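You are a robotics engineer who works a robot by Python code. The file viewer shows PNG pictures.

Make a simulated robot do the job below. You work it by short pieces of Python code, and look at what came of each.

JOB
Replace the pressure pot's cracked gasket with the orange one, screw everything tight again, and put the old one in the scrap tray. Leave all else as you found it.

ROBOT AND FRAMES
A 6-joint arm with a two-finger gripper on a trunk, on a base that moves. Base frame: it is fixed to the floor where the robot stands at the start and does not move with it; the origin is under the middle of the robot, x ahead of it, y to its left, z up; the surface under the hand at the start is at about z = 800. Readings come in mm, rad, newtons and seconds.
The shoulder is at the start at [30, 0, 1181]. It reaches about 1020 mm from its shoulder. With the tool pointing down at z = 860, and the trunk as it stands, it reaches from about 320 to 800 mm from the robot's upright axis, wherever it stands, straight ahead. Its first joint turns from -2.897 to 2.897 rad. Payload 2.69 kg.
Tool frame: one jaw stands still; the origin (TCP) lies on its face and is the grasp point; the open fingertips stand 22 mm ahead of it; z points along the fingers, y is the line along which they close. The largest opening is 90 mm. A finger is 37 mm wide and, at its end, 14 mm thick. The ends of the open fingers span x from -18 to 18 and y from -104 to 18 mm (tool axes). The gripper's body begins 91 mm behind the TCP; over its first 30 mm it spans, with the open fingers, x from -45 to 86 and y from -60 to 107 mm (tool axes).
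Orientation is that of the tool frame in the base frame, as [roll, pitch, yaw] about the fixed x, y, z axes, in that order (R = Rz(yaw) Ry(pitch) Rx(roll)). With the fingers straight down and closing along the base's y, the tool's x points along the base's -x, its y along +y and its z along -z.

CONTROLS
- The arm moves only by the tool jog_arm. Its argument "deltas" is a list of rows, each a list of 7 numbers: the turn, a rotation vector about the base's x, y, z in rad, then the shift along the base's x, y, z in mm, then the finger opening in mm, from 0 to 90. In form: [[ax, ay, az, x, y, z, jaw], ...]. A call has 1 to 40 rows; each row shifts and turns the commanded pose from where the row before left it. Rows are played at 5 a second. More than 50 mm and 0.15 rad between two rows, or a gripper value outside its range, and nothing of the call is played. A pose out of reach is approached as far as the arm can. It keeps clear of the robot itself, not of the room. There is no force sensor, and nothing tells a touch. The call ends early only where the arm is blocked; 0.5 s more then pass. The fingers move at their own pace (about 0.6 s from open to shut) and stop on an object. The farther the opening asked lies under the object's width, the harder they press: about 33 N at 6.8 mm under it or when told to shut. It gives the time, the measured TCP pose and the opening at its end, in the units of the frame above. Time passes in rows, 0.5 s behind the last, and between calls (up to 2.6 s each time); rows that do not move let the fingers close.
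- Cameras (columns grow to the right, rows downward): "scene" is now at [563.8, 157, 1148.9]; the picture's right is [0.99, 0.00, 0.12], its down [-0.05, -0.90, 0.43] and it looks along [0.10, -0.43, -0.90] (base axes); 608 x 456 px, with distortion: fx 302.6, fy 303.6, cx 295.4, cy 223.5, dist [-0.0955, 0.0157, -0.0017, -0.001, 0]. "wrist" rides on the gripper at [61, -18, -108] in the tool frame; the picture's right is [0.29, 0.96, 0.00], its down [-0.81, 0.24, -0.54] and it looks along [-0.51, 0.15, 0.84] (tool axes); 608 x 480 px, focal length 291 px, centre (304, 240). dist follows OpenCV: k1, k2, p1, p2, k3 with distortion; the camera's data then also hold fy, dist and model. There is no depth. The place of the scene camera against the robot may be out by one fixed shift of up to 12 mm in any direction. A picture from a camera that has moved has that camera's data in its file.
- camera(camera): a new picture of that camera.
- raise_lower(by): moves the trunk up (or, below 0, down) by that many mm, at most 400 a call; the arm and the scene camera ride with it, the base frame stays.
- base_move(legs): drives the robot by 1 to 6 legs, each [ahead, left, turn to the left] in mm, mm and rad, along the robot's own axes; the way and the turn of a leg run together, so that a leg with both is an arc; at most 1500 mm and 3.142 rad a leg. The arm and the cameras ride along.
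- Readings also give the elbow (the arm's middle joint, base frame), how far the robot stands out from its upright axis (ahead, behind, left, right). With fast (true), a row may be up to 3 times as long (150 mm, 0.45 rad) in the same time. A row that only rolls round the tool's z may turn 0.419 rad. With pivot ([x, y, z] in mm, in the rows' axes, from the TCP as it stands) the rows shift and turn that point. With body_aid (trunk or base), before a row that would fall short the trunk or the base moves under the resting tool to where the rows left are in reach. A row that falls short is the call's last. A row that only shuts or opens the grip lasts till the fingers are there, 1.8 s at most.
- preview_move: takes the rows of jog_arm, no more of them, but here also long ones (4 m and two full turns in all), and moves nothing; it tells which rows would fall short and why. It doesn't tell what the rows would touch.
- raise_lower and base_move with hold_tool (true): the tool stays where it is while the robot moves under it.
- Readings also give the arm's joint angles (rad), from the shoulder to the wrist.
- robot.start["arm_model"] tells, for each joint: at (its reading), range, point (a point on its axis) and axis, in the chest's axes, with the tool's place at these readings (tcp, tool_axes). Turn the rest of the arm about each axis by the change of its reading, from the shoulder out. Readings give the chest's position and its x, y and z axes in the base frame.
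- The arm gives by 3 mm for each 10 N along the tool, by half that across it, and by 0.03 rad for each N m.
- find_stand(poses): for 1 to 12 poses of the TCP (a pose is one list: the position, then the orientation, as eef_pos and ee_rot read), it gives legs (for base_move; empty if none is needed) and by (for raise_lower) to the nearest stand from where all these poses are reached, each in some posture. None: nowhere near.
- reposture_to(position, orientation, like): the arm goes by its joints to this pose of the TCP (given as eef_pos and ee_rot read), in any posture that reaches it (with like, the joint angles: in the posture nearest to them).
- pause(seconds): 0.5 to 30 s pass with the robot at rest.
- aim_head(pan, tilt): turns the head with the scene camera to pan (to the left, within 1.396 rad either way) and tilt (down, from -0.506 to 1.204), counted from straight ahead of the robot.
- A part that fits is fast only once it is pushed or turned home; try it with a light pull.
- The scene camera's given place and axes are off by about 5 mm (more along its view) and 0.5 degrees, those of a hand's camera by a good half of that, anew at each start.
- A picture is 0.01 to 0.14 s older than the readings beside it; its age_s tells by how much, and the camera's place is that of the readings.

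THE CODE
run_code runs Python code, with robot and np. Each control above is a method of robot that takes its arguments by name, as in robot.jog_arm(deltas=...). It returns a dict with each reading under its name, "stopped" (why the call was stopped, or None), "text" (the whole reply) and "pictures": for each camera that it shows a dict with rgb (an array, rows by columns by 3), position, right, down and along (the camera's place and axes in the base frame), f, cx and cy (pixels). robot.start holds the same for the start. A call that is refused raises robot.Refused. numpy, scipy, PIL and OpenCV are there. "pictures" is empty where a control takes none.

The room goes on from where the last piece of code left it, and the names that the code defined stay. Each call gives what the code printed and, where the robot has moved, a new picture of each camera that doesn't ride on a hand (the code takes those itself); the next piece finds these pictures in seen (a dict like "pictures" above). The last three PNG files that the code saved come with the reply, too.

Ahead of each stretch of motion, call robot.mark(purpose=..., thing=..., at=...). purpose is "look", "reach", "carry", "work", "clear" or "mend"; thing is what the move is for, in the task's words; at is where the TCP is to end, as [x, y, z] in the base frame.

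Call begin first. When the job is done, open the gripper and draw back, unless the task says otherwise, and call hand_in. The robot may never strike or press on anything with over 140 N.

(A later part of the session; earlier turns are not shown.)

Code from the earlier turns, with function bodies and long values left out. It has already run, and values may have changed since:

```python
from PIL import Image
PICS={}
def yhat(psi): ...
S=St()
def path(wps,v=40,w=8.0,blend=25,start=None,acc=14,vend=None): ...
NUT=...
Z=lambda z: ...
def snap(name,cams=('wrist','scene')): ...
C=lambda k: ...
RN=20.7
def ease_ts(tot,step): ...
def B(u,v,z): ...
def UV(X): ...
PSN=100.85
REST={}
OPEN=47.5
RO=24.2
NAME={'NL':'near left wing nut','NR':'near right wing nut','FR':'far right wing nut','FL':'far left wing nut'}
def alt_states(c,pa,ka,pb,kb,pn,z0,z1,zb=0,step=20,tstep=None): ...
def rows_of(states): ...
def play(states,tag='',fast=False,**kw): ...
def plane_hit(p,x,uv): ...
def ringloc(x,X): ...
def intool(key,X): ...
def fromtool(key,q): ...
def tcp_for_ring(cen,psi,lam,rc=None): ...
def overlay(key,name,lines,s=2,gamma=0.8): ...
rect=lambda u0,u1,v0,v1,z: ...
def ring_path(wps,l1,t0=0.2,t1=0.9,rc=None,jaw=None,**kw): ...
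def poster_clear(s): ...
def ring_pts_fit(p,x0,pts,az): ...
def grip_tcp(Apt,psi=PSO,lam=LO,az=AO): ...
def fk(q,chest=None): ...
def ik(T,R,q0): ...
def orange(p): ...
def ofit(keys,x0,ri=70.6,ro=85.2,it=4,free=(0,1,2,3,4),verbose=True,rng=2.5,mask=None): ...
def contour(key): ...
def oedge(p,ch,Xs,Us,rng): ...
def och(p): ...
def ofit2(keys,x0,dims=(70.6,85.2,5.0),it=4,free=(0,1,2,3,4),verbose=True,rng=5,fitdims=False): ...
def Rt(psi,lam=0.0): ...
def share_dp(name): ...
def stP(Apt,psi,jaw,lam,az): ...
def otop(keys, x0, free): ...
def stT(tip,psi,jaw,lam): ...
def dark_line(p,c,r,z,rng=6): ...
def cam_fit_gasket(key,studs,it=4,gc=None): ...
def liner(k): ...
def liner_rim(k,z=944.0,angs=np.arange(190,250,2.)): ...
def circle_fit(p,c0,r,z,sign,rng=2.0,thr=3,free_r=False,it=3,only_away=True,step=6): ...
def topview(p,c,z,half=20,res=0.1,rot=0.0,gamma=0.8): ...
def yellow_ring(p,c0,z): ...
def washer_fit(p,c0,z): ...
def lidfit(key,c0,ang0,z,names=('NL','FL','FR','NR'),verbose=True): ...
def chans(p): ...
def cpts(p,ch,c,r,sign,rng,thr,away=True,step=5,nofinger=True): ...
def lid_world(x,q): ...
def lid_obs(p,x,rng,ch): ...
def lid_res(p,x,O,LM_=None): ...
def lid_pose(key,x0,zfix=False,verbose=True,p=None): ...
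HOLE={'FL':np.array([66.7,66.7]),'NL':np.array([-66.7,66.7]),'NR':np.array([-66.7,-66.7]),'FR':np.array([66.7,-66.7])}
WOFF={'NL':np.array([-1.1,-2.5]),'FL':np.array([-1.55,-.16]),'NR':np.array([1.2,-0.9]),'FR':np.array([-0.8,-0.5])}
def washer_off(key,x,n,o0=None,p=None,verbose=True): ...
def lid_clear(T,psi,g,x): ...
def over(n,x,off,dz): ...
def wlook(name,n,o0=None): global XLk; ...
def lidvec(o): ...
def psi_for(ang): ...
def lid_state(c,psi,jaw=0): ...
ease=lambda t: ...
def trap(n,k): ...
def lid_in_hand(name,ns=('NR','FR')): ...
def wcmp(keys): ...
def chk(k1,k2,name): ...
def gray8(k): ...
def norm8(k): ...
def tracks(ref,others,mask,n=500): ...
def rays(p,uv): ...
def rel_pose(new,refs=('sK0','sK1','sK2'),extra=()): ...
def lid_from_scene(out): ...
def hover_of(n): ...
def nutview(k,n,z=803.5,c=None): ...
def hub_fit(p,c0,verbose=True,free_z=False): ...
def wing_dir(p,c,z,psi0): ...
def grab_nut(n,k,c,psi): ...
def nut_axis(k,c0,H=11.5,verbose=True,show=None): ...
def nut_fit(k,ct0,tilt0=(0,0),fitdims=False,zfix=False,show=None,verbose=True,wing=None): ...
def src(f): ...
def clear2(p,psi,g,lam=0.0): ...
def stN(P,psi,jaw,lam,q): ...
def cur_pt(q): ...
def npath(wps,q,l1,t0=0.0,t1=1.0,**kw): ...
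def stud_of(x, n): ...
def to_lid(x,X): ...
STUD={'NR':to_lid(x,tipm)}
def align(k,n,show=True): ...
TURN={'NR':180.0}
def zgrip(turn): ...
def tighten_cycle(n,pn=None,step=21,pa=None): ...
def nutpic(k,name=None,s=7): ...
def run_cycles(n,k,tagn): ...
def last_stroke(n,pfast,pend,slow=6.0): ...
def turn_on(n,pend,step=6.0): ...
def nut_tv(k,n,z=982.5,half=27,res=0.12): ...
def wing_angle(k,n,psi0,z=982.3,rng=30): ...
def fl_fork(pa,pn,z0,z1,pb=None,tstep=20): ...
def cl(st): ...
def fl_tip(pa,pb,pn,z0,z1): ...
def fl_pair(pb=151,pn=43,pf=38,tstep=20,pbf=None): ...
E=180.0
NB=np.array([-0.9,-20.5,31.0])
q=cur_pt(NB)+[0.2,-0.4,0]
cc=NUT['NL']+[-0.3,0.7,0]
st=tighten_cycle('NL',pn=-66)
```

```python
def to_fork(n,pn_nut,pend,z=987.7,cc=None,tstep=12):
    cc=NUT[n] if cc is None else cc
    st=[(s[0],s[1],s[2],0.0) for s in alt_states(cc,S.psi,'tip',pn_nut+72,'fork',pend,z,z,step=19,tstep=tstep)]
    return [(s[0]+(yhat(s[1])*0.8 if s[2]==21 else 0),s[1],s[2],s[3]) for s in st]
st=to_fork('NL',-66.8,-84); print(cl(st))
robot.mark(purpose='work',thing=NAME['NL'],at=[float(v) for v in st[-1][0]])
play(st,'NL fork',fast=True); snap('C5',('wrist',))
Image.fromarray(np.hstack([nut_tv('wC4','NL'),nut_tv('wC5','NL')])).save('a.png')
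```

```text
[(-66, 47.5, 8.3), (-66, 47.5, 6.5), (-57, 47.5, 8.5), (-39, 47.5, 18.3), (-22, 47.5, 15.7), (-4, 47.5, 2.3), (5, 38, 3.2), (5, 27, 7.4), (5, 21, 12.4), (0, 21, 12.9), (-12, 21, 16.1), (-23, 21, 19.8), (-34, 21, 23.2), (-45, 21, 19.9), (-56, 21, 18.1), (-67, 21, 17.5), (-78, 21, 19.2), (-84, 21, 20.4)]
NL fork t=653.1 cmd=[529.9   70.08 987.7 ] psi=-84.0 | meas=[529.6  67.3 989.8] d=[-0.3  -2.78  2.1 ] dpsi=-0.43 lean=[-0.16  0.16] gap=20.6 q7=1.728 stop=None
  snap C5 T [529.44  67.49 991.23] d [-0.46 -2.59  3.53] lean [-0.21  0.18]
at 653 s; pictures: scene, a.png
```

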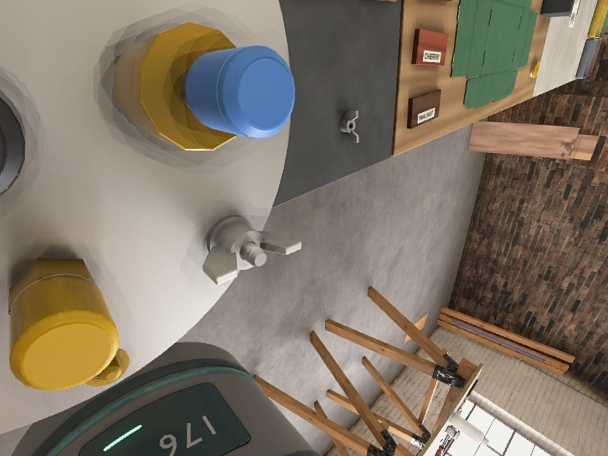

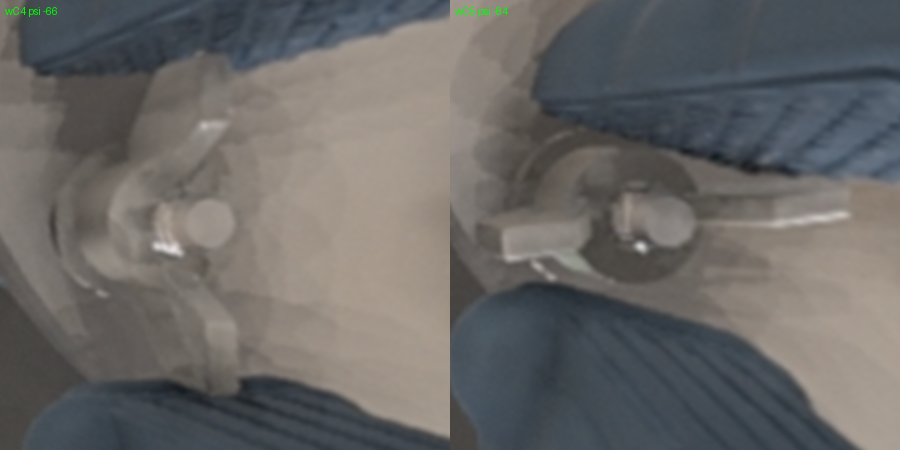

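```python
def fork_on(n,pend,step=8.0,cc=None,rad=10.6):
    cc=NUT[n] if cc is None else cc; a0=S.psi
    return [(cc+yhat(a0+(pend-a0)*t)*rad+Z(S.p[2]),a0+(pend-a0)*t,21,0.0) for t in ease_ts(pend-a0,step)]
play(fork_on('NL',-130),'NL fork'); snap('C6',('wrist',))
Image.fromarray(np.hstack([nut_tv('wC5','NL'),nut_tv('wC6','NL')])).save('a.png')
```

```text
NL fork t=654.9 cmd=[527.48  62.16 987.7 ] psi=-130.0 | meas=[526.9  60.5 989.6] d=[-0.58 -1.66  1.9 ] dpsi=-0.04 lean=[-0.18 -0.07] gap=21.5 q7=2.52 stop=None
  snap C6 T [525.95  59.3  989.3 ] d [-1.52 -2.86  1.6 ] lean [-0.3   0.04]
at 655 s; pictures: scene, a.png
```

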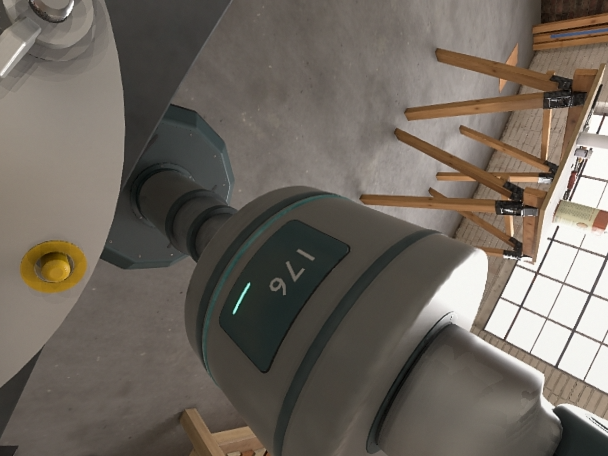

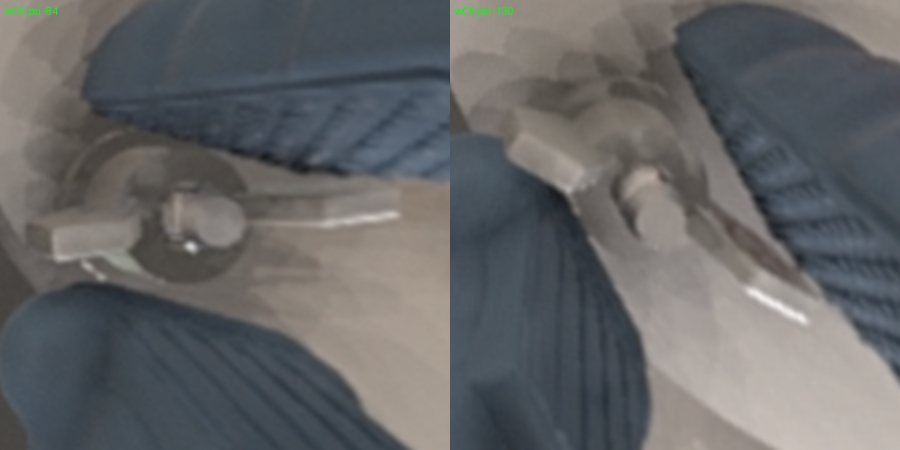

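```python
st=fork_on('NL',-154,7); print(robot.preview_move(deltas=rows_of(st))['text'][:200])
play(st,'NL fork'); snap('C7',('wrist',))
Image.fromarray(np.hstack([nut_tv('wC6','NL'),nut_tv('wC7','NL')])).save('a.png')
```

```text
every row is in reach
NL fork t=656.4 cmd=[524.    59.45 987.7 ] psi=-154.0 | meas=[522.6  55.1 990.7] d=[-1.4  -4.35  3.  ] dpsi=0.53 lean=[-0.27  0.16] gap=23.2 q7=2.915 stop=None
  snap C7 T [521.76  55.99 990.36] d [-2.25 -3.46  2.66] lean [-0.33  0.13]
at 656 s; pictures: scene, a.png
```

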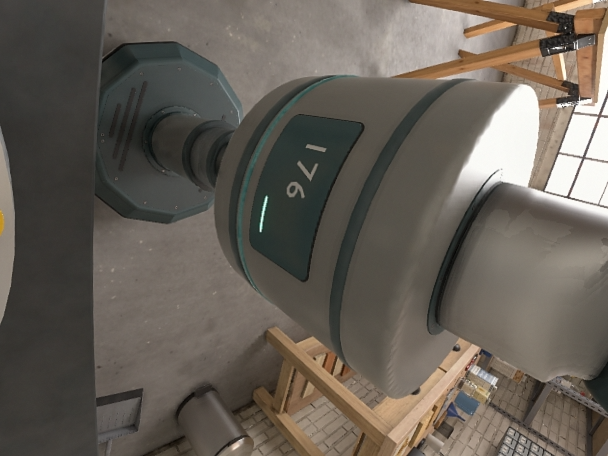

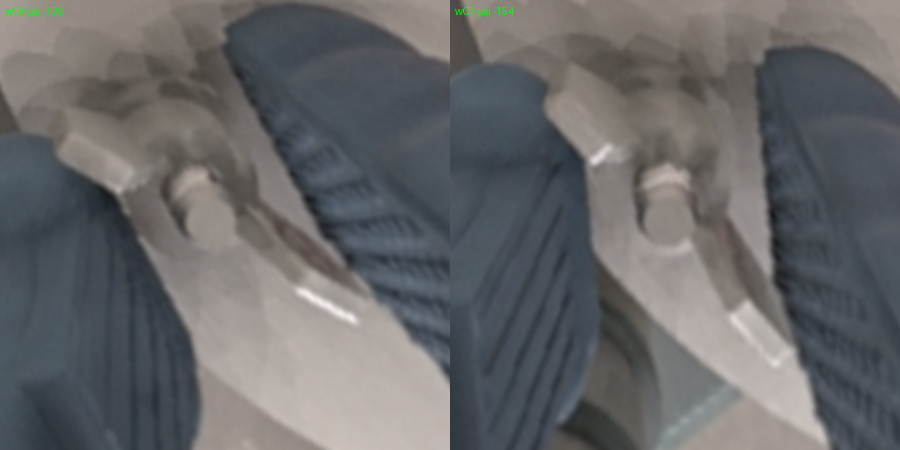

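```python
def refork(n,a0,contact,pend,z=987.5,cc=None,push=6):
    cc=NUT[n] if cc is None else cc; top=contact+14; st=[]
    for t in ease_ts(top-a0,21):
        a=a0+(top-a0)*t; dz=min(np.interp(a-a0,[0,10,32,54],[0,5,19,28]),np.interp(top-a,[0,11,25],[17,26,28]))
        st.append((cc+yhat(a)*13.5+Z(z+dz),a,28,0.0))
    st+=[(cc+yhat(top-1)*13.5+Z(z+6),top-1,28,0.0),(cc+yhat(top-4)*12+Z(z+0.5),top-4,24.5,0.0),(cc+yhat(top-8)*10.6+Z(z),top-8,21,0.0)]
    k=int(np.ceil((top-8-pend)/push))
    st+=[(cc+yhat(a)*10.6+Z(z),a,21,0.0) for a in np.linspace(top-8,pend,k+1)[1:]]
    return st
st=refork('NL',-154,33,3,cc=NUT['NL']+[0.7,0.7,0]); print([(round(s[1]),round(s[0][2]),s[2],clear2(s[0],s[1],max(s[2],24))[0]) for s in st])
```

```text
[(-144, 993, 28, 19.5), (-124, 1005, 28, 18.5), (-104, 1014, 28, 22.0), (-84, 1016, 28, 22.7), (-64, 1016, 28, 19.5), (-43, 1016, 28, 21.3), (-23, 1016, 28, 22.2), (-3, 1016, 28, 17.5), (17, 1016, 28, 18.6), (37, 1013, 28, 16.1), (47, 1004, 28, 13.4), (46, 994, 28, 13.0), (43, 988, 24.5, 12.8), (39, 988, 21, 11.0), (33, 988, 21, 10.7), (27, 988, 21, 11.7), (21, 988, 21, 12.1), (15, 988, 21, 12.3), (9, 988, 21, 10.9), (3, 988, 21, 10.8)]
at 656 s; pictures: none, as the robot has not moved
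```

```python
robot.mark(purpose='work',thing=NAME['NL'],at=[float(v) for v in st[-1][0]])
play(st,'NL final',fast=True); snap('C8',('wrist',))
Image.fromarray(np.hstack([nut_tv('wC7','NL'),nut_tv('wC8','NL')])).save('a.png'); nutpic('wC8','b.png')
```

```text
NL final t=660.8 cmd=[519.5   80.26 987.5 ] psi=3.0 | meas=[514.5  80.6 991. ] d=[-5.    0.34  3.5 ] dpsi=1.50 lean=[-0.45 -0.13] gap=25.2 q7=0.22 stop=None
  snap C8 T [515.03  80.36 988.39] d [-4.47  0.1   0.89] lean [-0.35 -0.12]
at 661 s; pictures: scene, a.png, b.png
```

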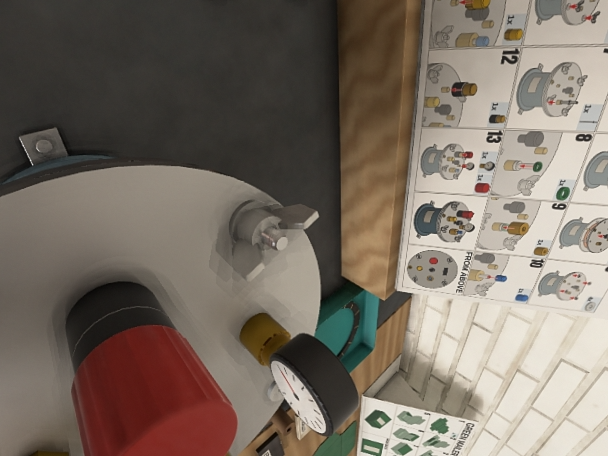

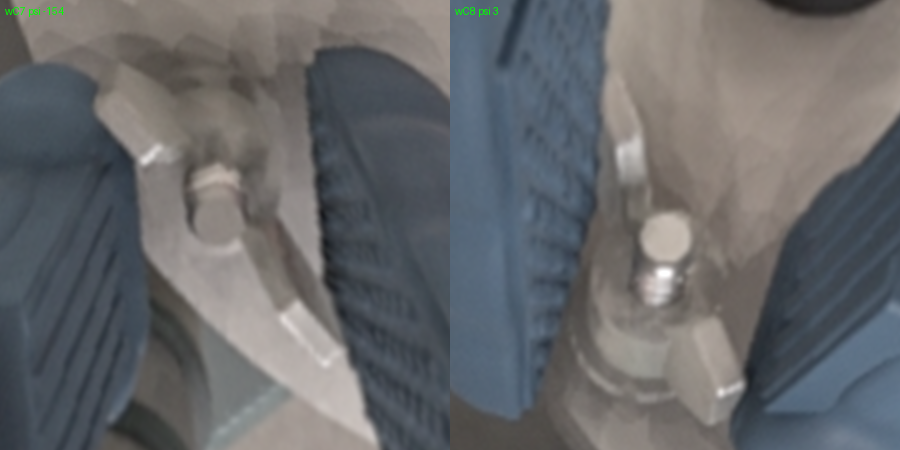

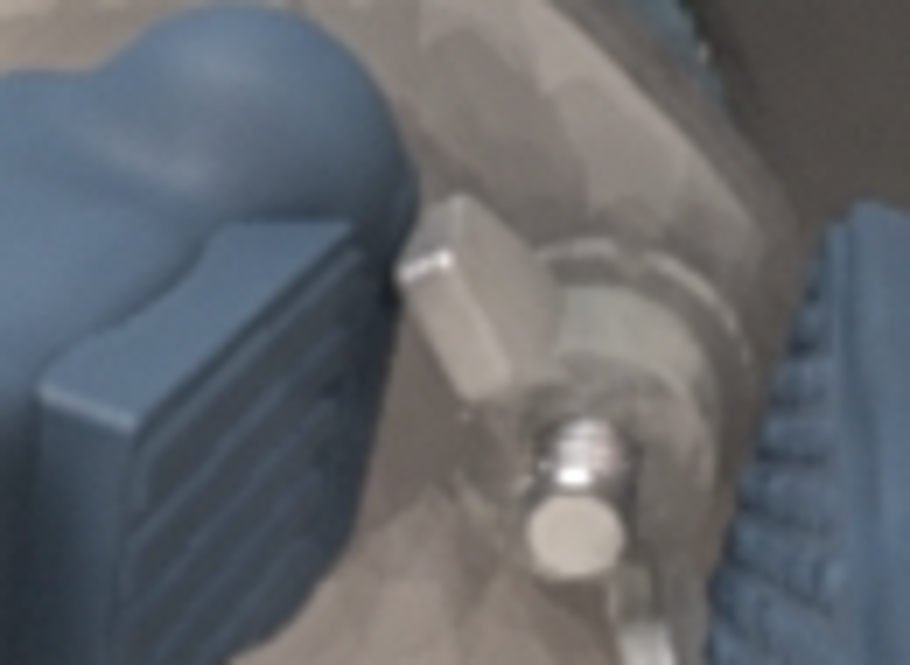

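```python
c=NUT['NL']+[0.7,0.7,0]; h=hover_of('FR')
st=[(c+yhat(11)*12+Z(988.2),11,30,0.0),(c+yhat(20)*14+Z(993),20,30,0.0)]
w=path([(c+yhat(26)*14+Z(1040),26,30,26),(B(-100,-150,1036),72,OPEN+1),(h+Z(70),PSN,OPEN+1),(h,PSN,OPEN+1,24)],v=46,w=8.3,blend=32,start=st[-1][:3],acc=15)
st+=[(s[0],s[1],s[2],0.0) for s in w]
for s in st: print(s[0].round(1),round(s[1],1),round(s[2],1),UV(s[0]).round(0),clear2(s[0],s[1],s[2]))
print(robot.preview_move(deltas=rows_of(st))['text'][:300])
```

```text
[517.8  81.5 988.2] 11 30 [-66.  79. 988.] (8.1, 'yel')
[515.3  82.8 993. ] 20 30 [-68.  81. 993.] (11.1, 'yel')
[ 514.9   82.7 1005.9] 21.6 30.0 [ -68.   81. 1006.] (13.8, 'yel')
[ 514.4   79.2 1031. ] 25.5 30.3 [ -70.   78. 1031.] (22.5, 'yel')
[ 515.8   49.1 1039.4] 32.6 32.6 [ -74.   48. 1039.] (25.9, 'yel')
[ 518.2    8.5 1038.7] 40.6 35.9 [ -79.    7. 1039.] (25.6, 'yel')
[ 520.6  -32.2 1038. ] 48.7 39.1 [ -85.  -33. 1038.] (27.1, 'yel')
[ 522.9  -72.9 1037.3] 56.7 42.4 [ -90.  -73. 1037.] (52.8, 'yel')
[ 525.3 -113.5 1036.6] 64.8 45.6 [ -95. -114. 1037.] (79.0, 'gland')
[ 528.8 -155.4 1029.7] 72.7 48.1 [-100. -156. 1030.] (108.8, 'gland')
[ 534.5 -193.8 1007.8] 79.0 48.5 [-101. -194. 1008.] (138.2, 'gland')
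[ 540.5 -230.9  983.8] 84.9 48.5 [-102. -232.  984.] (169.2, 'gland')
[ 546.4 -268.1  959.8] 90.8 48.5 [-104. -269.  960.] (200.3, 'gland')
[ 552.4 -305.2  935.8] 96.7 48.5 [-105. -307.  936.] (230.8, 'gland')
[ 556.1 -328.1  907.4] 100.3 48.5 [-105. -330.  907.] (249.6, 'gland')
[ 556.6 -331.3  881.8] 100.8 48.5 [-105. -334.  882.] (252.3, 'gland')
[ 556.6 -331.3  859.6] 100.8 48.5 [-105. -334.  860.] (252.3, 'gland')
[ 556.6 -331.3  848.9] 100.8 48.5 [-105. -334.  849.] (252.3, 'gland')
every row is in reach
at 661 s; pictures: scene
```

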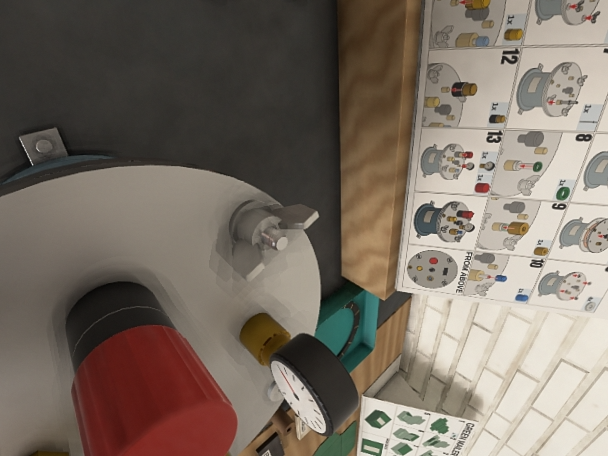

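```python
robot.mark(purpose='clear',thing=NAME['NL'],at=[float(v) for v in st[3][0]])
robot.mark(purpose='reach',thing=NAME['FR'],at=[float(v) for v in h-Z(27)])
play(st,'to FR nut',fast=True); snap('N3',('wrist',))
p=C('wN3'); cN=hub_fit(p,REST['FR']); print(wing_dir(p,cN,815.3,PSN)); nutview('wN3','FR',c=cN)
```

```text
to FR nut t=665.4 cmd=[ 556.63 -331.3   848.9 ] psi=100.8 | meas=[ 557.1 -332.8  850. ] d=[ 0.47 -1.5   1.1 ] dpsi=-0.03 lean=[-0.09 -0.02] gap=48.5 q7=-2.403 stop=None
  snap N3 T [ 558.09 -335.17  850.03] d [ 1.47 -3.87  1.13] lean [ 0.05 -0.04]
  hub [ 580.01 -327.01  803.5 ] [ -81.66 -333.7   803.5 ] r 4.12 [(36, 0.06), (14, 0.07)]
(np.float64(105.35), np.float32(54.218933))
at 665 s; pictures: scene, a.png
```

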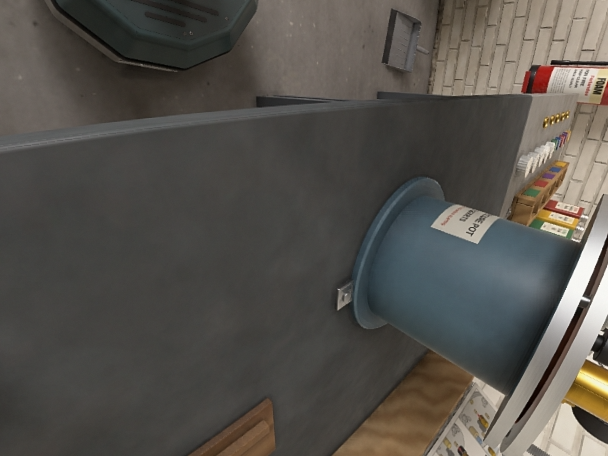

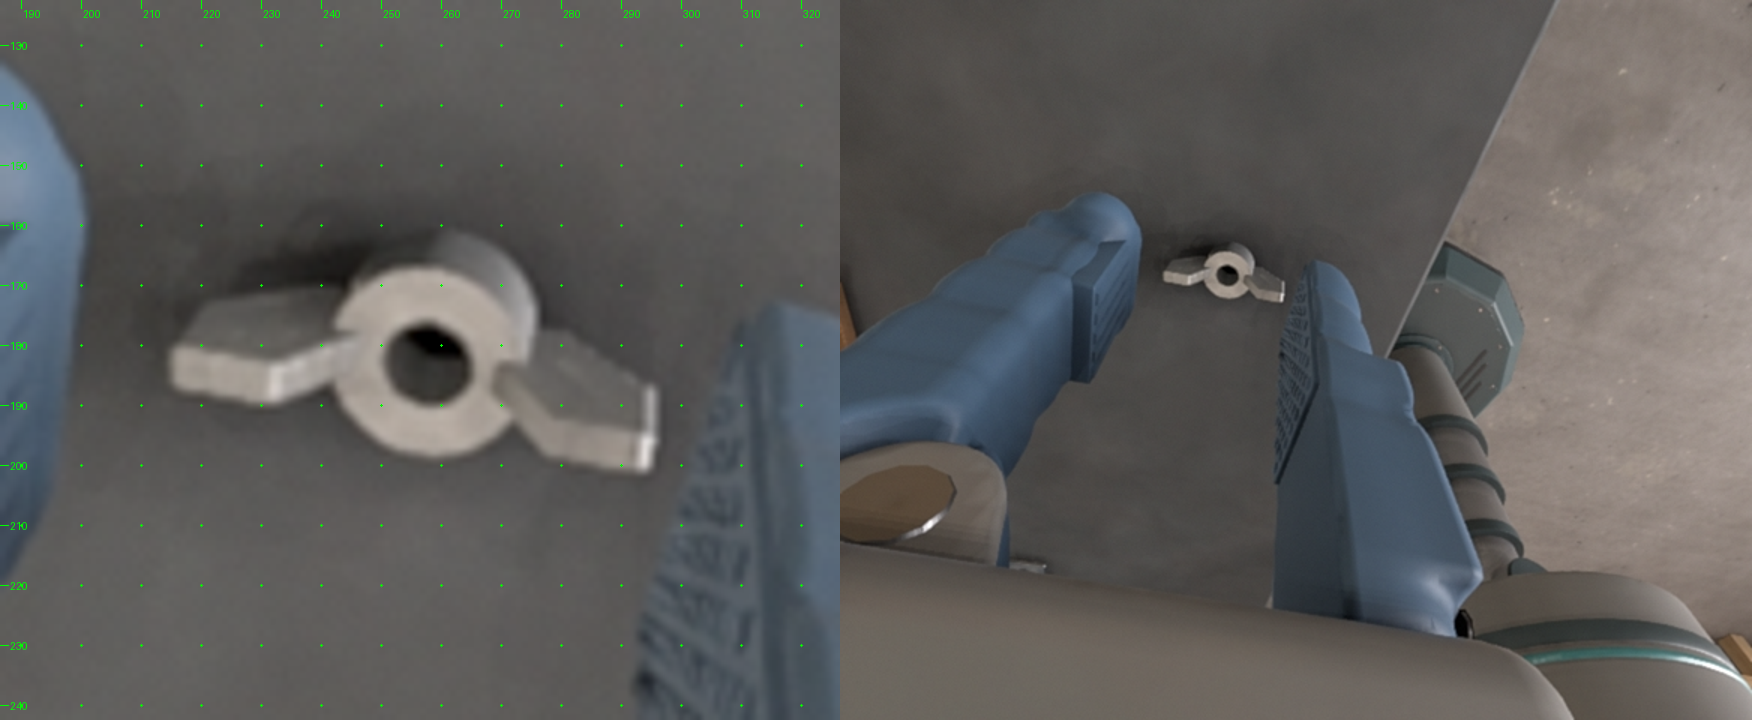

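```python
dT=S.p-PICS['wN3']['T']
grab_nut('FR','wN3',cN-dT*0.2+Z(0.8),105.3)
xn,a,b=nut_fit('wgFR',fromtool('wgFR',[-0.4,-20.6,17.3]),show='b.png')
```

```text
grip FR t=667.4 cmd=[ 558.58 -329.45  821.79] psi=105.3 | meas=[ 559.2 -331.5  823.6] d=[ 0.62 -2.05  1.81] dpsi=-0.30 lean=[-0.05  0.05] gap=40.7 q7=-2.471 stop=None
  snap gFR T [ 558.92 -331.75  822.59] d [ 0.34 -2.3   0.79] lean [-0.13  0.12]
  hub [ 578.27 -326.24  804.35] [ -83.23 -332.62  804.35] r 4.14 [(36, 0.04), (14, 0.05)]
  hub in tool [ -0.3  -20.15  18.2 ]
   wgFR top [ -1.1  -20.16  19.85] bottom [ -1.25 -20.17  32.03] tilt [-0.7 -0.1] [ 9.25  4.11 12.18] [(42, 0.05), (72, 0.07), (29, 0.06), (15, 0.05)]
at 667 s; pictures: scene, a.png, b.png
```

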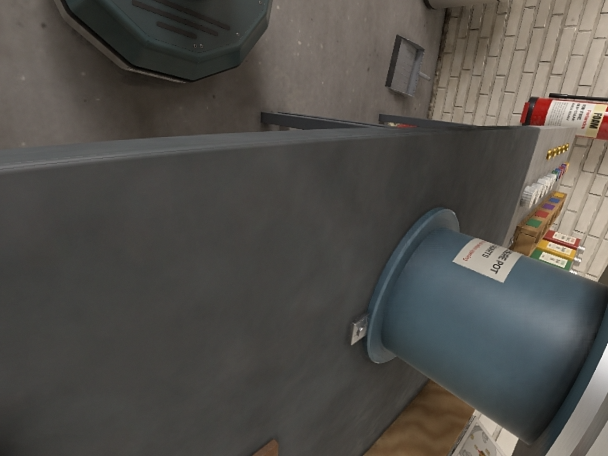

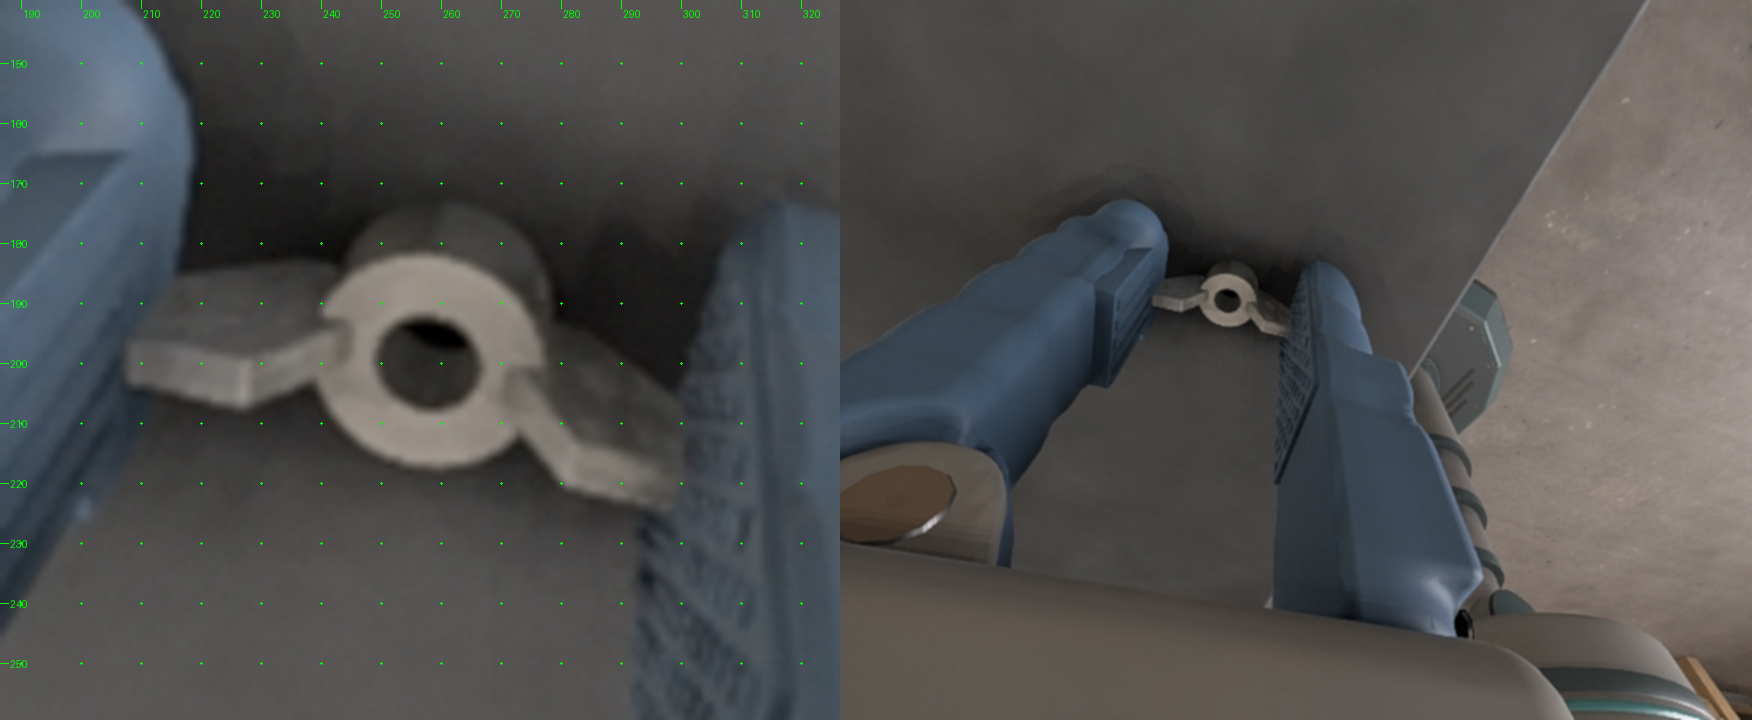

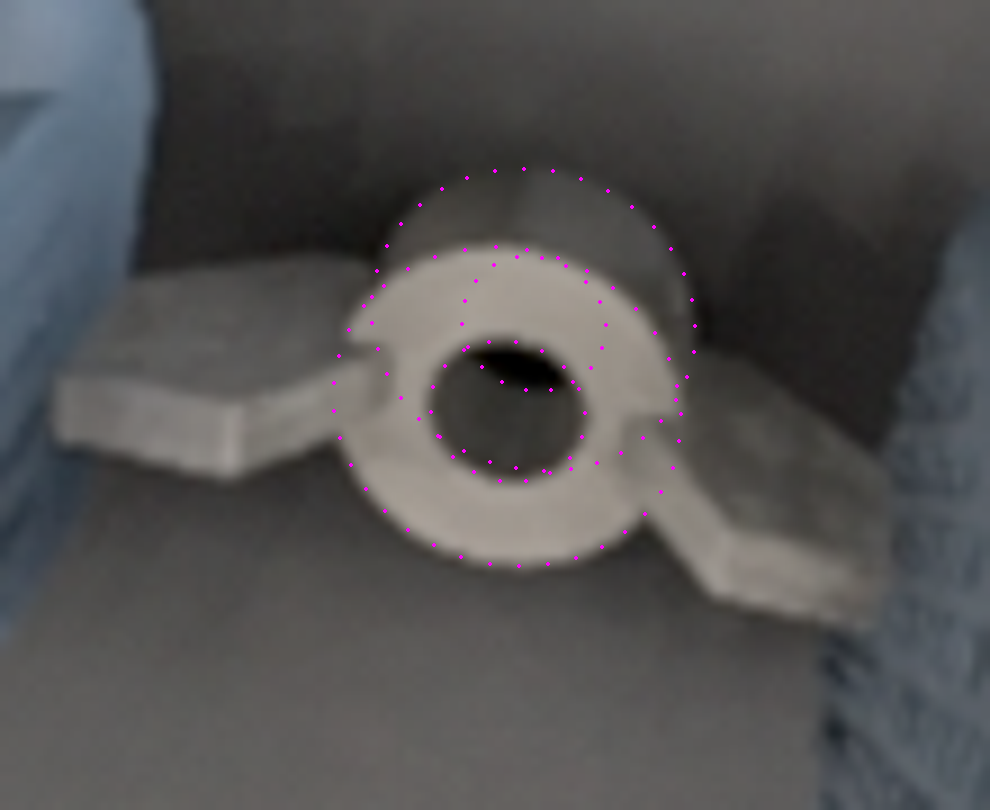

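```python
NB=np.array([-0.95,-20.17,31.3]); LAM=0.0
print([(a,clear2(NUT['FR']+yhat(a)*RN+Z(989),a,40.7)[0]) for a in range(168,-140,-12)])
print([(a,clear2(NUT['FR']+yhat(a)*RO+Z(989),a,47.5)[0]) for a in range(168,-140,-12)])
print([(a,clear2(NUT['FR']+yhat(a)*10.6+Z(988),a,24)[0]) for a in range(168,-140,-12)])
E=152.
p0=cur_pt(NB)
st=npath([(p0+Z(45),105.3,32,25),(B(48,-160,1022),138,32),(NUT['FR']+Z(1024),E,32),(NUT['FR']+Z(983),E,32,13)],NB,LAM,v=42,w=8,blend=30)
for s in st: print(s[0].round(1),round(s[1],1),round(s[3],1),UV(s[0]+Rt(s[1],s[3])@NB).round(0),clear2(s[0],s[1],40.8,s[3]))
print(robot.preview_move(deltas=rows_of(st))['text'][:400])
```

```text
[(168, 2.3), (156, 9.3), (144, 17.2), (132, 18.8), (120, 16.3), (108, 16.0), (96, 18.3), (84, 18.7), (72, 14.1), (60, 10.0), (48, 7.2), (36, 5.8), (24, 7.4), (12, 8.1), (0, 6.2), (-12, 5.8), (-24, 9.3), (-36, 14.2), (-48, 16.6), (-60, 11.0), (-72, 6.9), (-84, 7.1), (-96, 7.9), (-108, 6.4), (-120, 7.1), (-132, 2.8)]
[(168, 1.3), (156, 9.6), (144, 16.9), (132, 17.0), (120, 13.7), (108, 12.6), (96, 14.8), (84, 15.2), (72, 12.9), (60, 8.0), (48, 4.8), (36, 3.1), (24, 4.4), (12, 5.0), (0, 3.3), (-12, 3.7), (-24, 7.6), (-36, 14.5), (-48, 16.0), (-60, 9.5), (-72, 4.9), (-84, 4.8), (-96, 5.7), (-108, 4.3), (-120, 6.6), (-132, 2.1)]
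[(168, 3.0), (156, 9.1), (144, 17.4), (132, 21.9), (120, 24.6), (108, 25.9), (96, 25.0), (84, 21.5), (72, 18.0), (60, 15.7), (48, 14.2), (36, 13.7), (24, 16.1), (12, 17.1), (0, 14.9), (-12, 13.8), (-24, 14.6), (-36, 16.8), (-48, 17.8), (-60, 13.5), (-72, 9.9), (-84, 10.5), (-96, 11.3), (-108, 9.6), (-120, 7.5), (-132, 3.4)]
[ 558.6 -329.5  833.2] 105.3 0.0 [ -83. -330.  802.] (247.0, 'gland')
[ 559.2 -328.4  856. ] 105.5 0.0 [ -82. -329.  825.] (245.7, 'gland')
[ 567.7 -313.2  883.6] 108.2 0.0 [ -71. -314.  852.] (228.2, 'gland')
[ 581.7 -288.2  909.4] 112.8 0.0 [ -53. -291.  878.] (200.2, 'gland')
[ 595.8 -263.2  935.2] 117.3 0.0 [ -35. -267.  904.] (173.4, 'gland')
[ 610.1 -238.1  961. ] 121.8 0.0 [ -17. -244.  930.] (148.1, 'gland')
[ 624.4 -212.9  986.8] 126.3 0.0 [   1. -220.  956.] (125.0, 'gland')
[ 638.9 -187.6 1012.6] 130.9 0.0 [  19. -197.  981.] (105.9, 'gland')
[ 653.3 -162.1 1038.2] 135.4 0.0 [  37. -173. 1007.] (94.6, 'gland')
[ 662.5 -128.4 1053.1] 140.9 0.0 [  52. -140. 1022.] (77.9, 'blue')
[ 664.8  -90.6 1054.5] 146.6 0.0 [  59. -102. 1023.] (51.0, 'gauge')
[ 666.3  -61.7 1051.5] 151.0 0.0 [  65.  -73. 1020.] (25.2, 'gauge')
[ 666.7  -55.1 1035.4] 152.0 0.0 [  67.  -67. 1004.] (14.0, 'gauge')
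[ 666.7  -55.1 1023.2] 152.0 0.0 [ 67. -67. 992.] (12.6, 'gauge')
[ 666.7  -55.1 1014.3] 152.0 0.0 [ 67. -67. 983.] (12.9, 'gauge')
every row is in reach
at 667 s; pictures: scene
```

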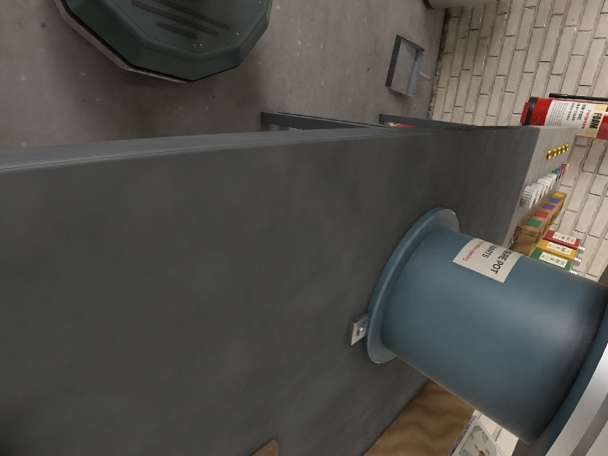

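```python
robot.mark(purpose='carry',thing=NAME['FR'],at=[float(v) for v in stN(NUT['FR']+Z(963),E,32,LAM,NB)[0]])
st[-1]=(st[-1][0]+Z(1.0),)+st[-1][1:]
play(st,'carry FR'); snap('D0',('wrist',))
Image.fromarray(PICS['wD0']['rgb']).resize((1216,960),Image.BICUBIC).save('b.png')
STUD['FR']=np.r_[HOLE['FR']+WOFF['FR'],22.0]
x,O=lid_pose('wD0',np.r_[B(0.3,0.9,956.5),0.15]); o=washer_off('wD0',x,'FR')
if o is not None: STUD['FR']=np.r_[HOLE['FR']+o,22.0]
e,x=align('wD0','FR')
xn,a,b=nut_fit('wD0',fromtool('wD0',[-0.8,-20.14,19.1]))
```

```text
carry FR t=671.0 cmd=[ 666.7  -55.1 1015.3] psi=152.0 | meas=[ 666.3  -56.2 1018.9] d=[-0.4 -1.1  3.6] dpsi=-0.13 lean=[ 0.01 -0.11] gap=40.7 q7=-2.7 stop=None
  snap D0 T [ 667.13  -56.94 1018.02] d [ 0.43 -1.84  2.72] lean [0.02 0.21]
wD0 [  1.34   0.47 957.  ] 0.18 [('edge', 30, 0.07), ('guide', 39, 0.22), ('knob', 30, 0.34), ('yel', 31, 0.39)]
   wD0 FR off [-0.12 -0.61] |0.62| [(23, 0.13), (19, 0.15)]
wD0 [  1.34   0.47 957.  ] 0.18 [('edge', 30, 0.07), ('guide', 39, 0.22), ('knob', 30, 0.34), ('yel', 31, 0.39)]
  stud - nut bottom [ 1.05  2.06 -7.79] nut bottom height (lid 956.5 frame) 986.29
   wD0 top [ -1.31 -20.07  20.25] bottom [ -1.62 -20.23  32.43] tilt [-1.5 -0.8] [ 9.25  4.11 12.18] [(42, 0.18), (72, 0.17), (29, 0.04), (14, 0.08)]
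at 671 s; pictures: scene, b.png, a.png
```

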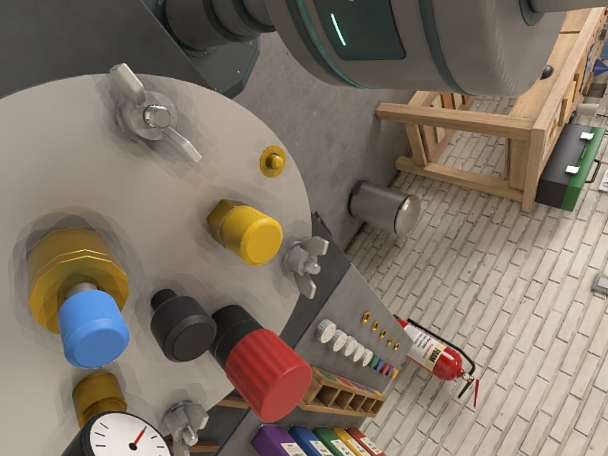

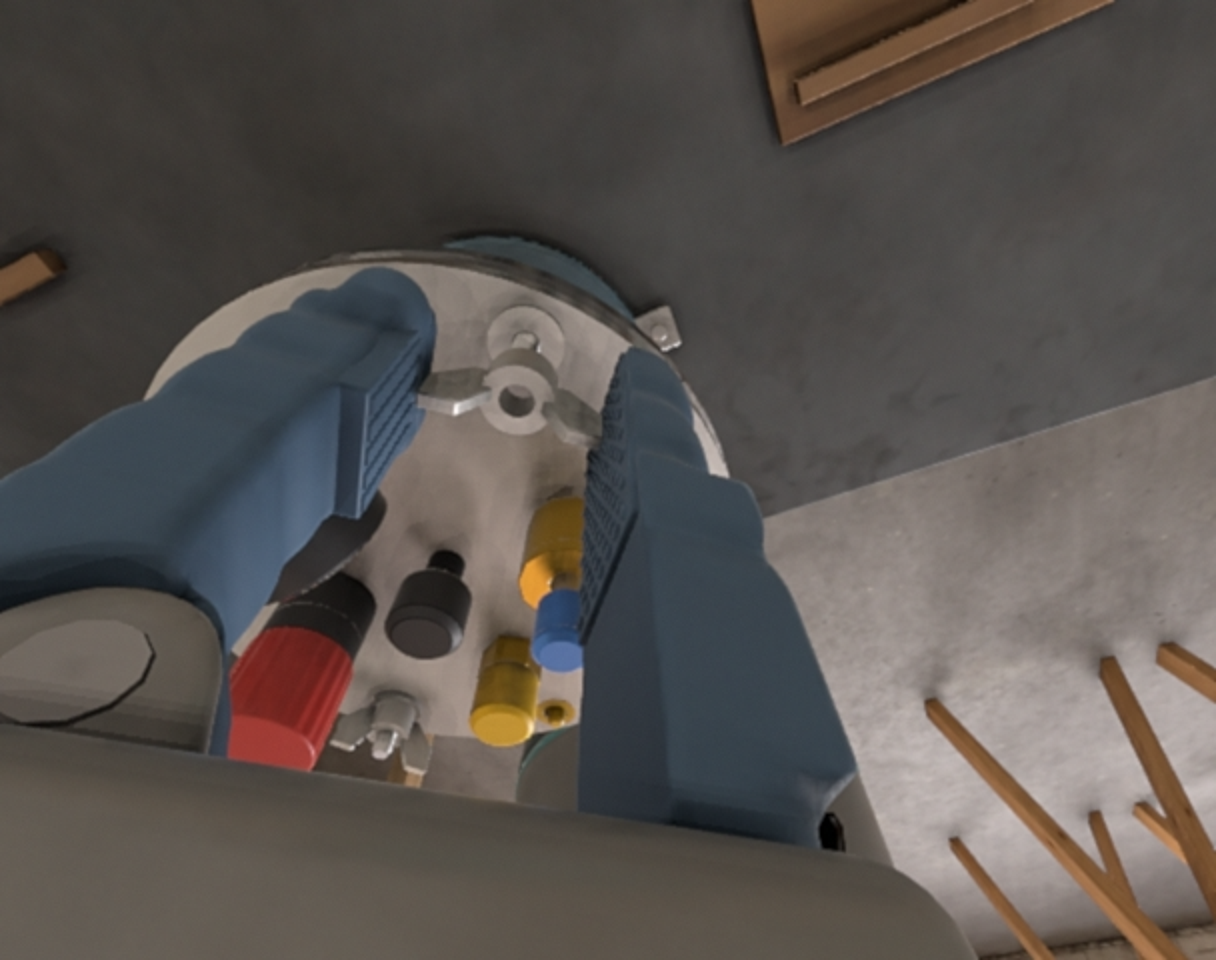

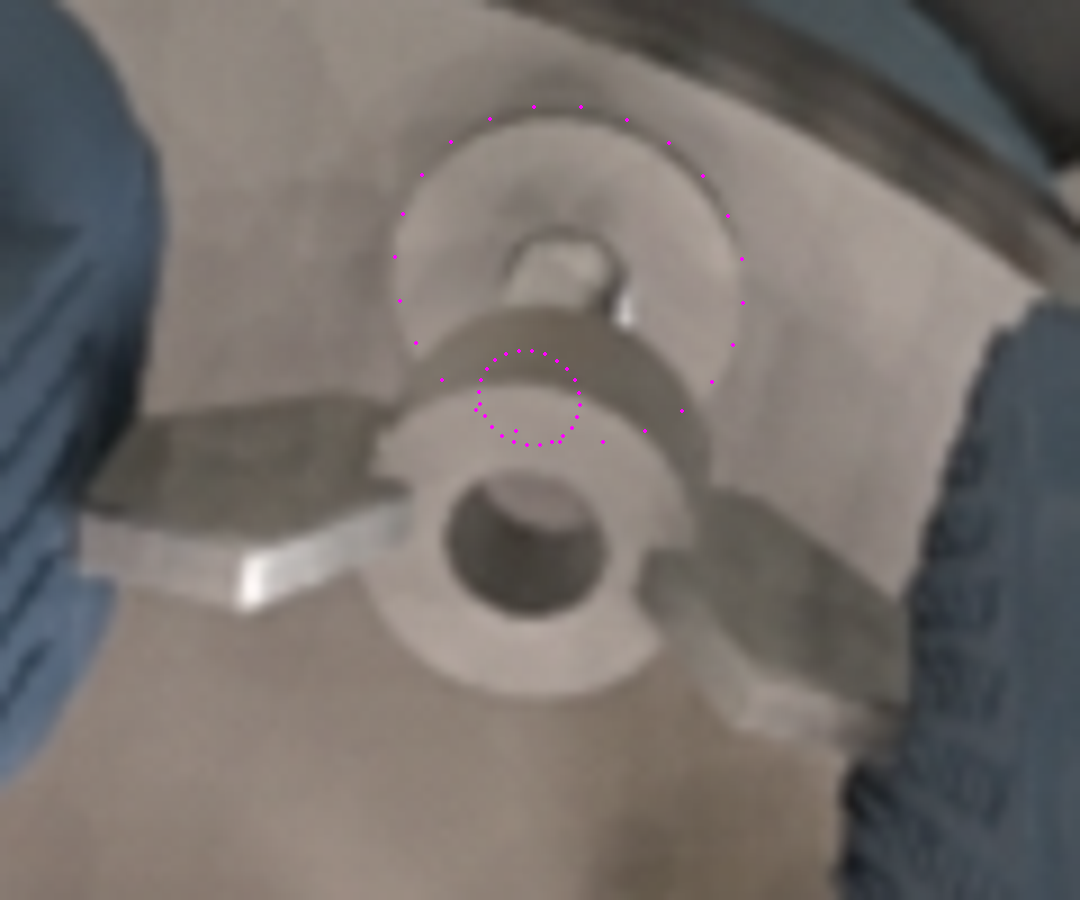

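```python
q=cur_pt(NB); d=np.r_[e[:2]*1.1,0]
st=[stN(q+d*w-Z(z),E,32,LAM,NB) for w,z in ((0.7,1.5),(1,4.2),(1,6.2))]
play(st,'over stud'); snap('D1',('wrist',))
x,O=lid_pose('wD1',np.r_[B(0.3,0.9,956.5),0.15]); o=washer_off('wD1',x,'FR',o0=STUD['FR'][:2]-HOLE['FR'])
e,x=align('wD1','FR')
```

```text
over stud t=672.2 cmd=[ 667.85  -52.83 1009.1 ] psi=152.0 | meas=[ 667.8  -55.1 1012.7] d=[-0.05 -2.27  3.6 ] dpsi=-0.13 lean=[ 0.03 -0.06] gap=40.7 q7=-2.695 stop=None
  snap D1 T [ 669.51  -54.   1011.4 ] d [ 1.65 -1.16  2.3 ] lean [0.11 0.1 ]
wD1 [  1.26   1.17 957.62] 0.46 [('edge', 23, 0.11), ('guide', 26, 0.43), ('knob', 32, 0.35), ('yel', 26, 0.3)]
   wD1 FR off [-0.59 -0.97] |1.14| [(28, 0.25), (16, 0.1)]
wD1 [  1.26   1.17 957.62] 0.46 [('edge', 23, 0.11), ('guide', 26, 0.43), ('knob', 32, 0.35), ('yel', 26, 0.3)]
  stud - nut bottom [-1.33  0.25 -0.54] nut bottom height (lid 956.5 frame) 979.04
at 672 s; pictures: scene, a.png
```

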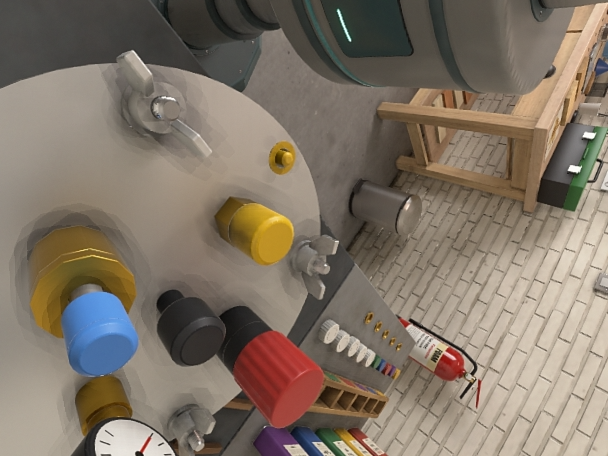

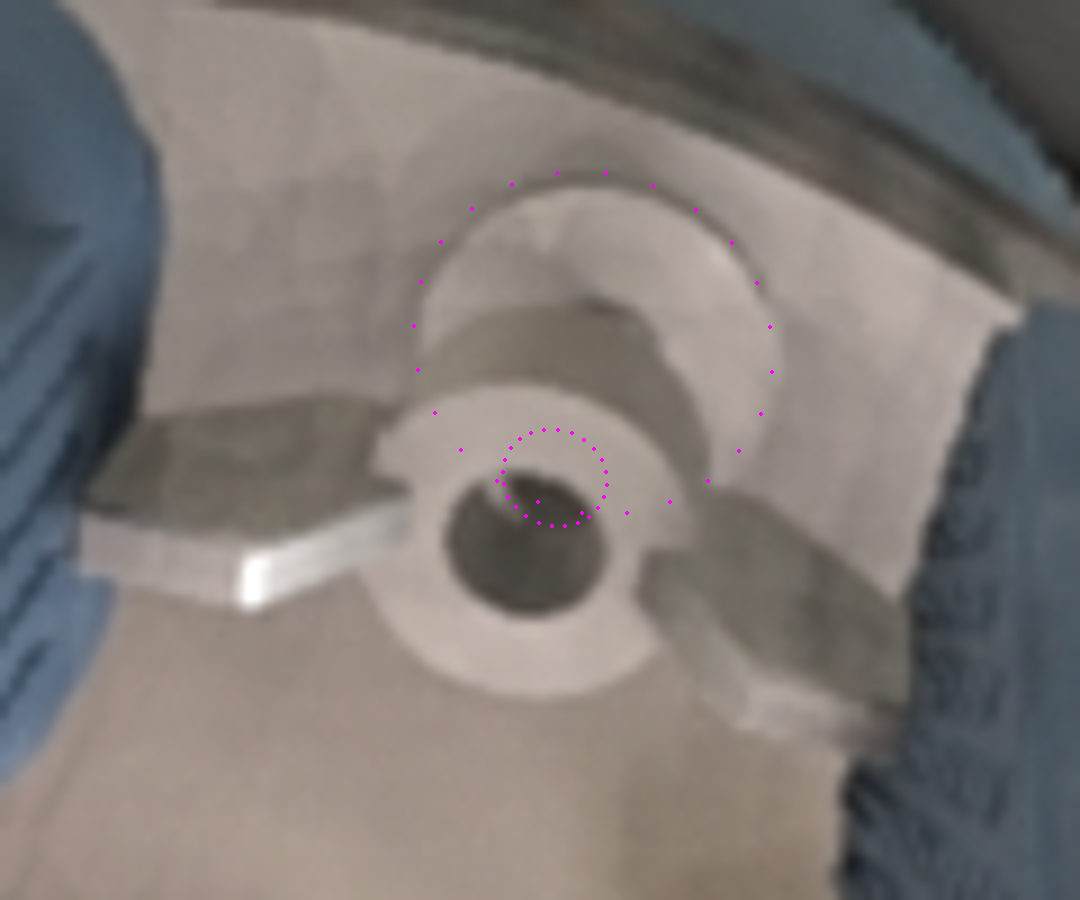

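```python
q=cur_pt(NB); d=np.array([-1.7,0.1,0])
st=[stN(q+d*w-Z(z),E,32,LAM,NB) for w,z in ((0.8,0),(1,0.6),(1,2),(1,3.6),(1,5))]
play(st,'onto stud'); snap('D2',('wrist',))
STUD['FR']=np.r_[HOLE['FR']+[-0.35,-0.8],22.0]
e,x=align('wD2','FR')
```

```text
onto stud t=673.4 cmd=[ 666.15  -52.73 1004.1 ] psi=152.0 | meas=[ 666.9  -55.3 1006.3] d=[ 0.75 -2.57  2.2 ] dpsi=-0.13 lean=[ 0.01 -0.11] gap=40.7 q7=-2.695 stop=None
  snap D2 T [ 667.19  -53.25 1006.48] d [ 1.04 -0.52  2.38] lean [0.04 0.11]
wD2 [  0.91   2.17 956.58] 0.32 [('edge', 27, 0.12), ('guide', 25, 0.19), ('knob', 24, 0.46), ('yel', 21, 0.44)]
  stud - nut bottom [ 0.17 -0.    3.37] nut bottom height (lid 956.5 frame) 975.13
at 673 s; pictures: scene, a.png
```

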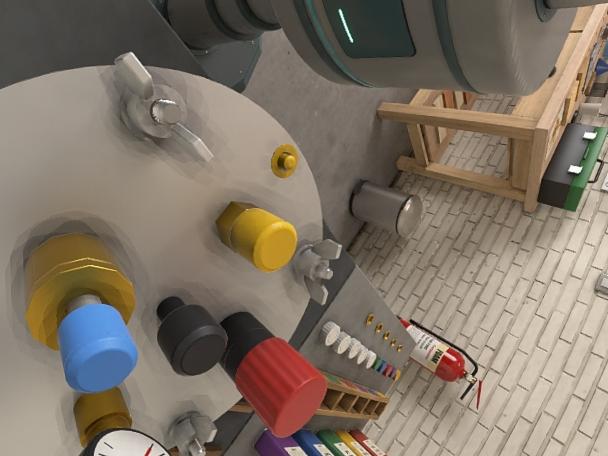

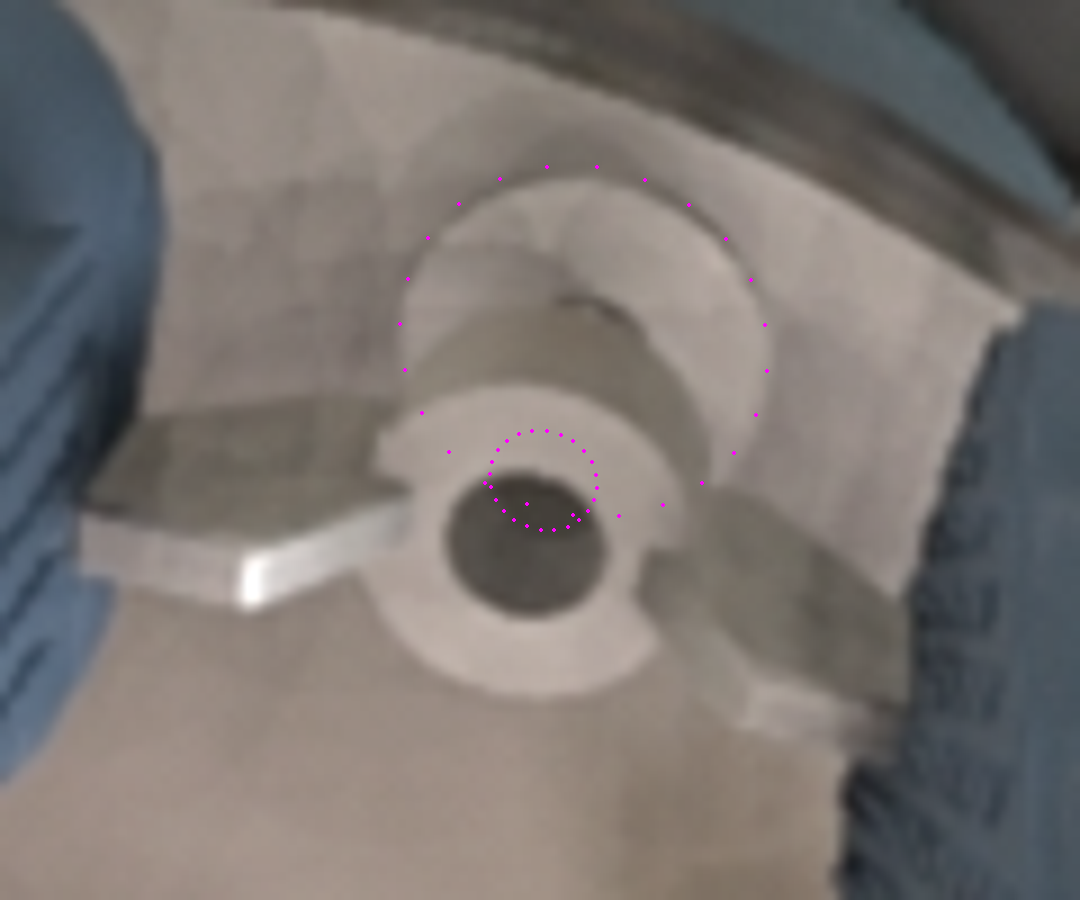

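```python
NB=np.array([-0.7,-20.4,31.3]); q=cur_pt(NB); cc=NUT['FR']+[0,0.6,0]; print(q,cc)
st=[stN(np.r_[q[:2],z],E,32,0.0,NB) for z in (970.5,967,963.5,961.3,960.7)]
for t in ease_ts(182,17):
    a=E-182*t; w=min(1,1.6*t); st.append(stN(np.r_[q[:2]*(1-w)+cc[:2]*w,960.7-0.2*t],a,32,0.0,NB))
print(cl(st)); assert min(c_[2] for c_ in cl(st))>4
robot.mark(purpose='work',thing=NAME['FR'],at=[float(v) for v in st[-1][0]])
play(st,'FR first',fast=True); TURN['FR']=182.; snap('D3',('wrist',))
nutpic('wD3','b.png')
st=tighten_cycle('FR'); print(cl(st))
```

```text
[675.11 -34.39 972.8 ] [675.33 -36.24   0.  ]
[(152, 32, 12.8), (152, 32, 12.7), (152, 32, 12.6), (152, 32, 12.6), (152, 32, 12.6), (144, 32, 16.0), (127, 32, 18.0), (111, 32, 16.2), (94, 32, 19.0), (78, 32, 15.8), (61, 32, 10.9), (44, 32, 8.0), (28, 32, 7.3), (11, 32, 9.2), (-5, 32, 6.9), (-22, 32, 8.4), (-30, 32, 10.3)]
FR first t=677.1 cmd=[684.93 -18.23 991.8 ] psi=-30.0 | meas=[685.2 -19.2 994.3] d=[ 0.27 -0.97  2.5 ] dpsi=-0.29 lean=[-0.18  0.14] gap=40.7 q7=0.553 stop=None
  snap D3 T [684.99 -18.55 993.5 ] d [ 0.06 -0.33  1.7 ] lean [-0.18 -0.  ]
[(-30, 47.5, 11.2), (-30, 47.5, 10.8), (-20, 47.5, 6.3), (0, 47.5, 6.0), (20, 47.5, 8.2), (40, 47.5, 7.9), (60, 47.5, 11.3), (80, 47.5, 17.5), (100, 47.5, 16.5), (120, 47.5, 14.5), (140, 47.5, 18.4), (150, 47.5, 14.4), (150, 42.5, 14.2), (150, 32, 13.7), (150, 32, 13.7), (140, 32, 18.7), (120, 32, 16.3), (100, 32, 17.6), (80, 32, 17.5), (60, 32, 11.0), (40, 32, 7.4), (20, 32, 8.7), (0, 32, 7.4), (-20, 32, 8.7), (-30, 32, 11.3)]
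at 677 s; pictures: scene, b.png
```

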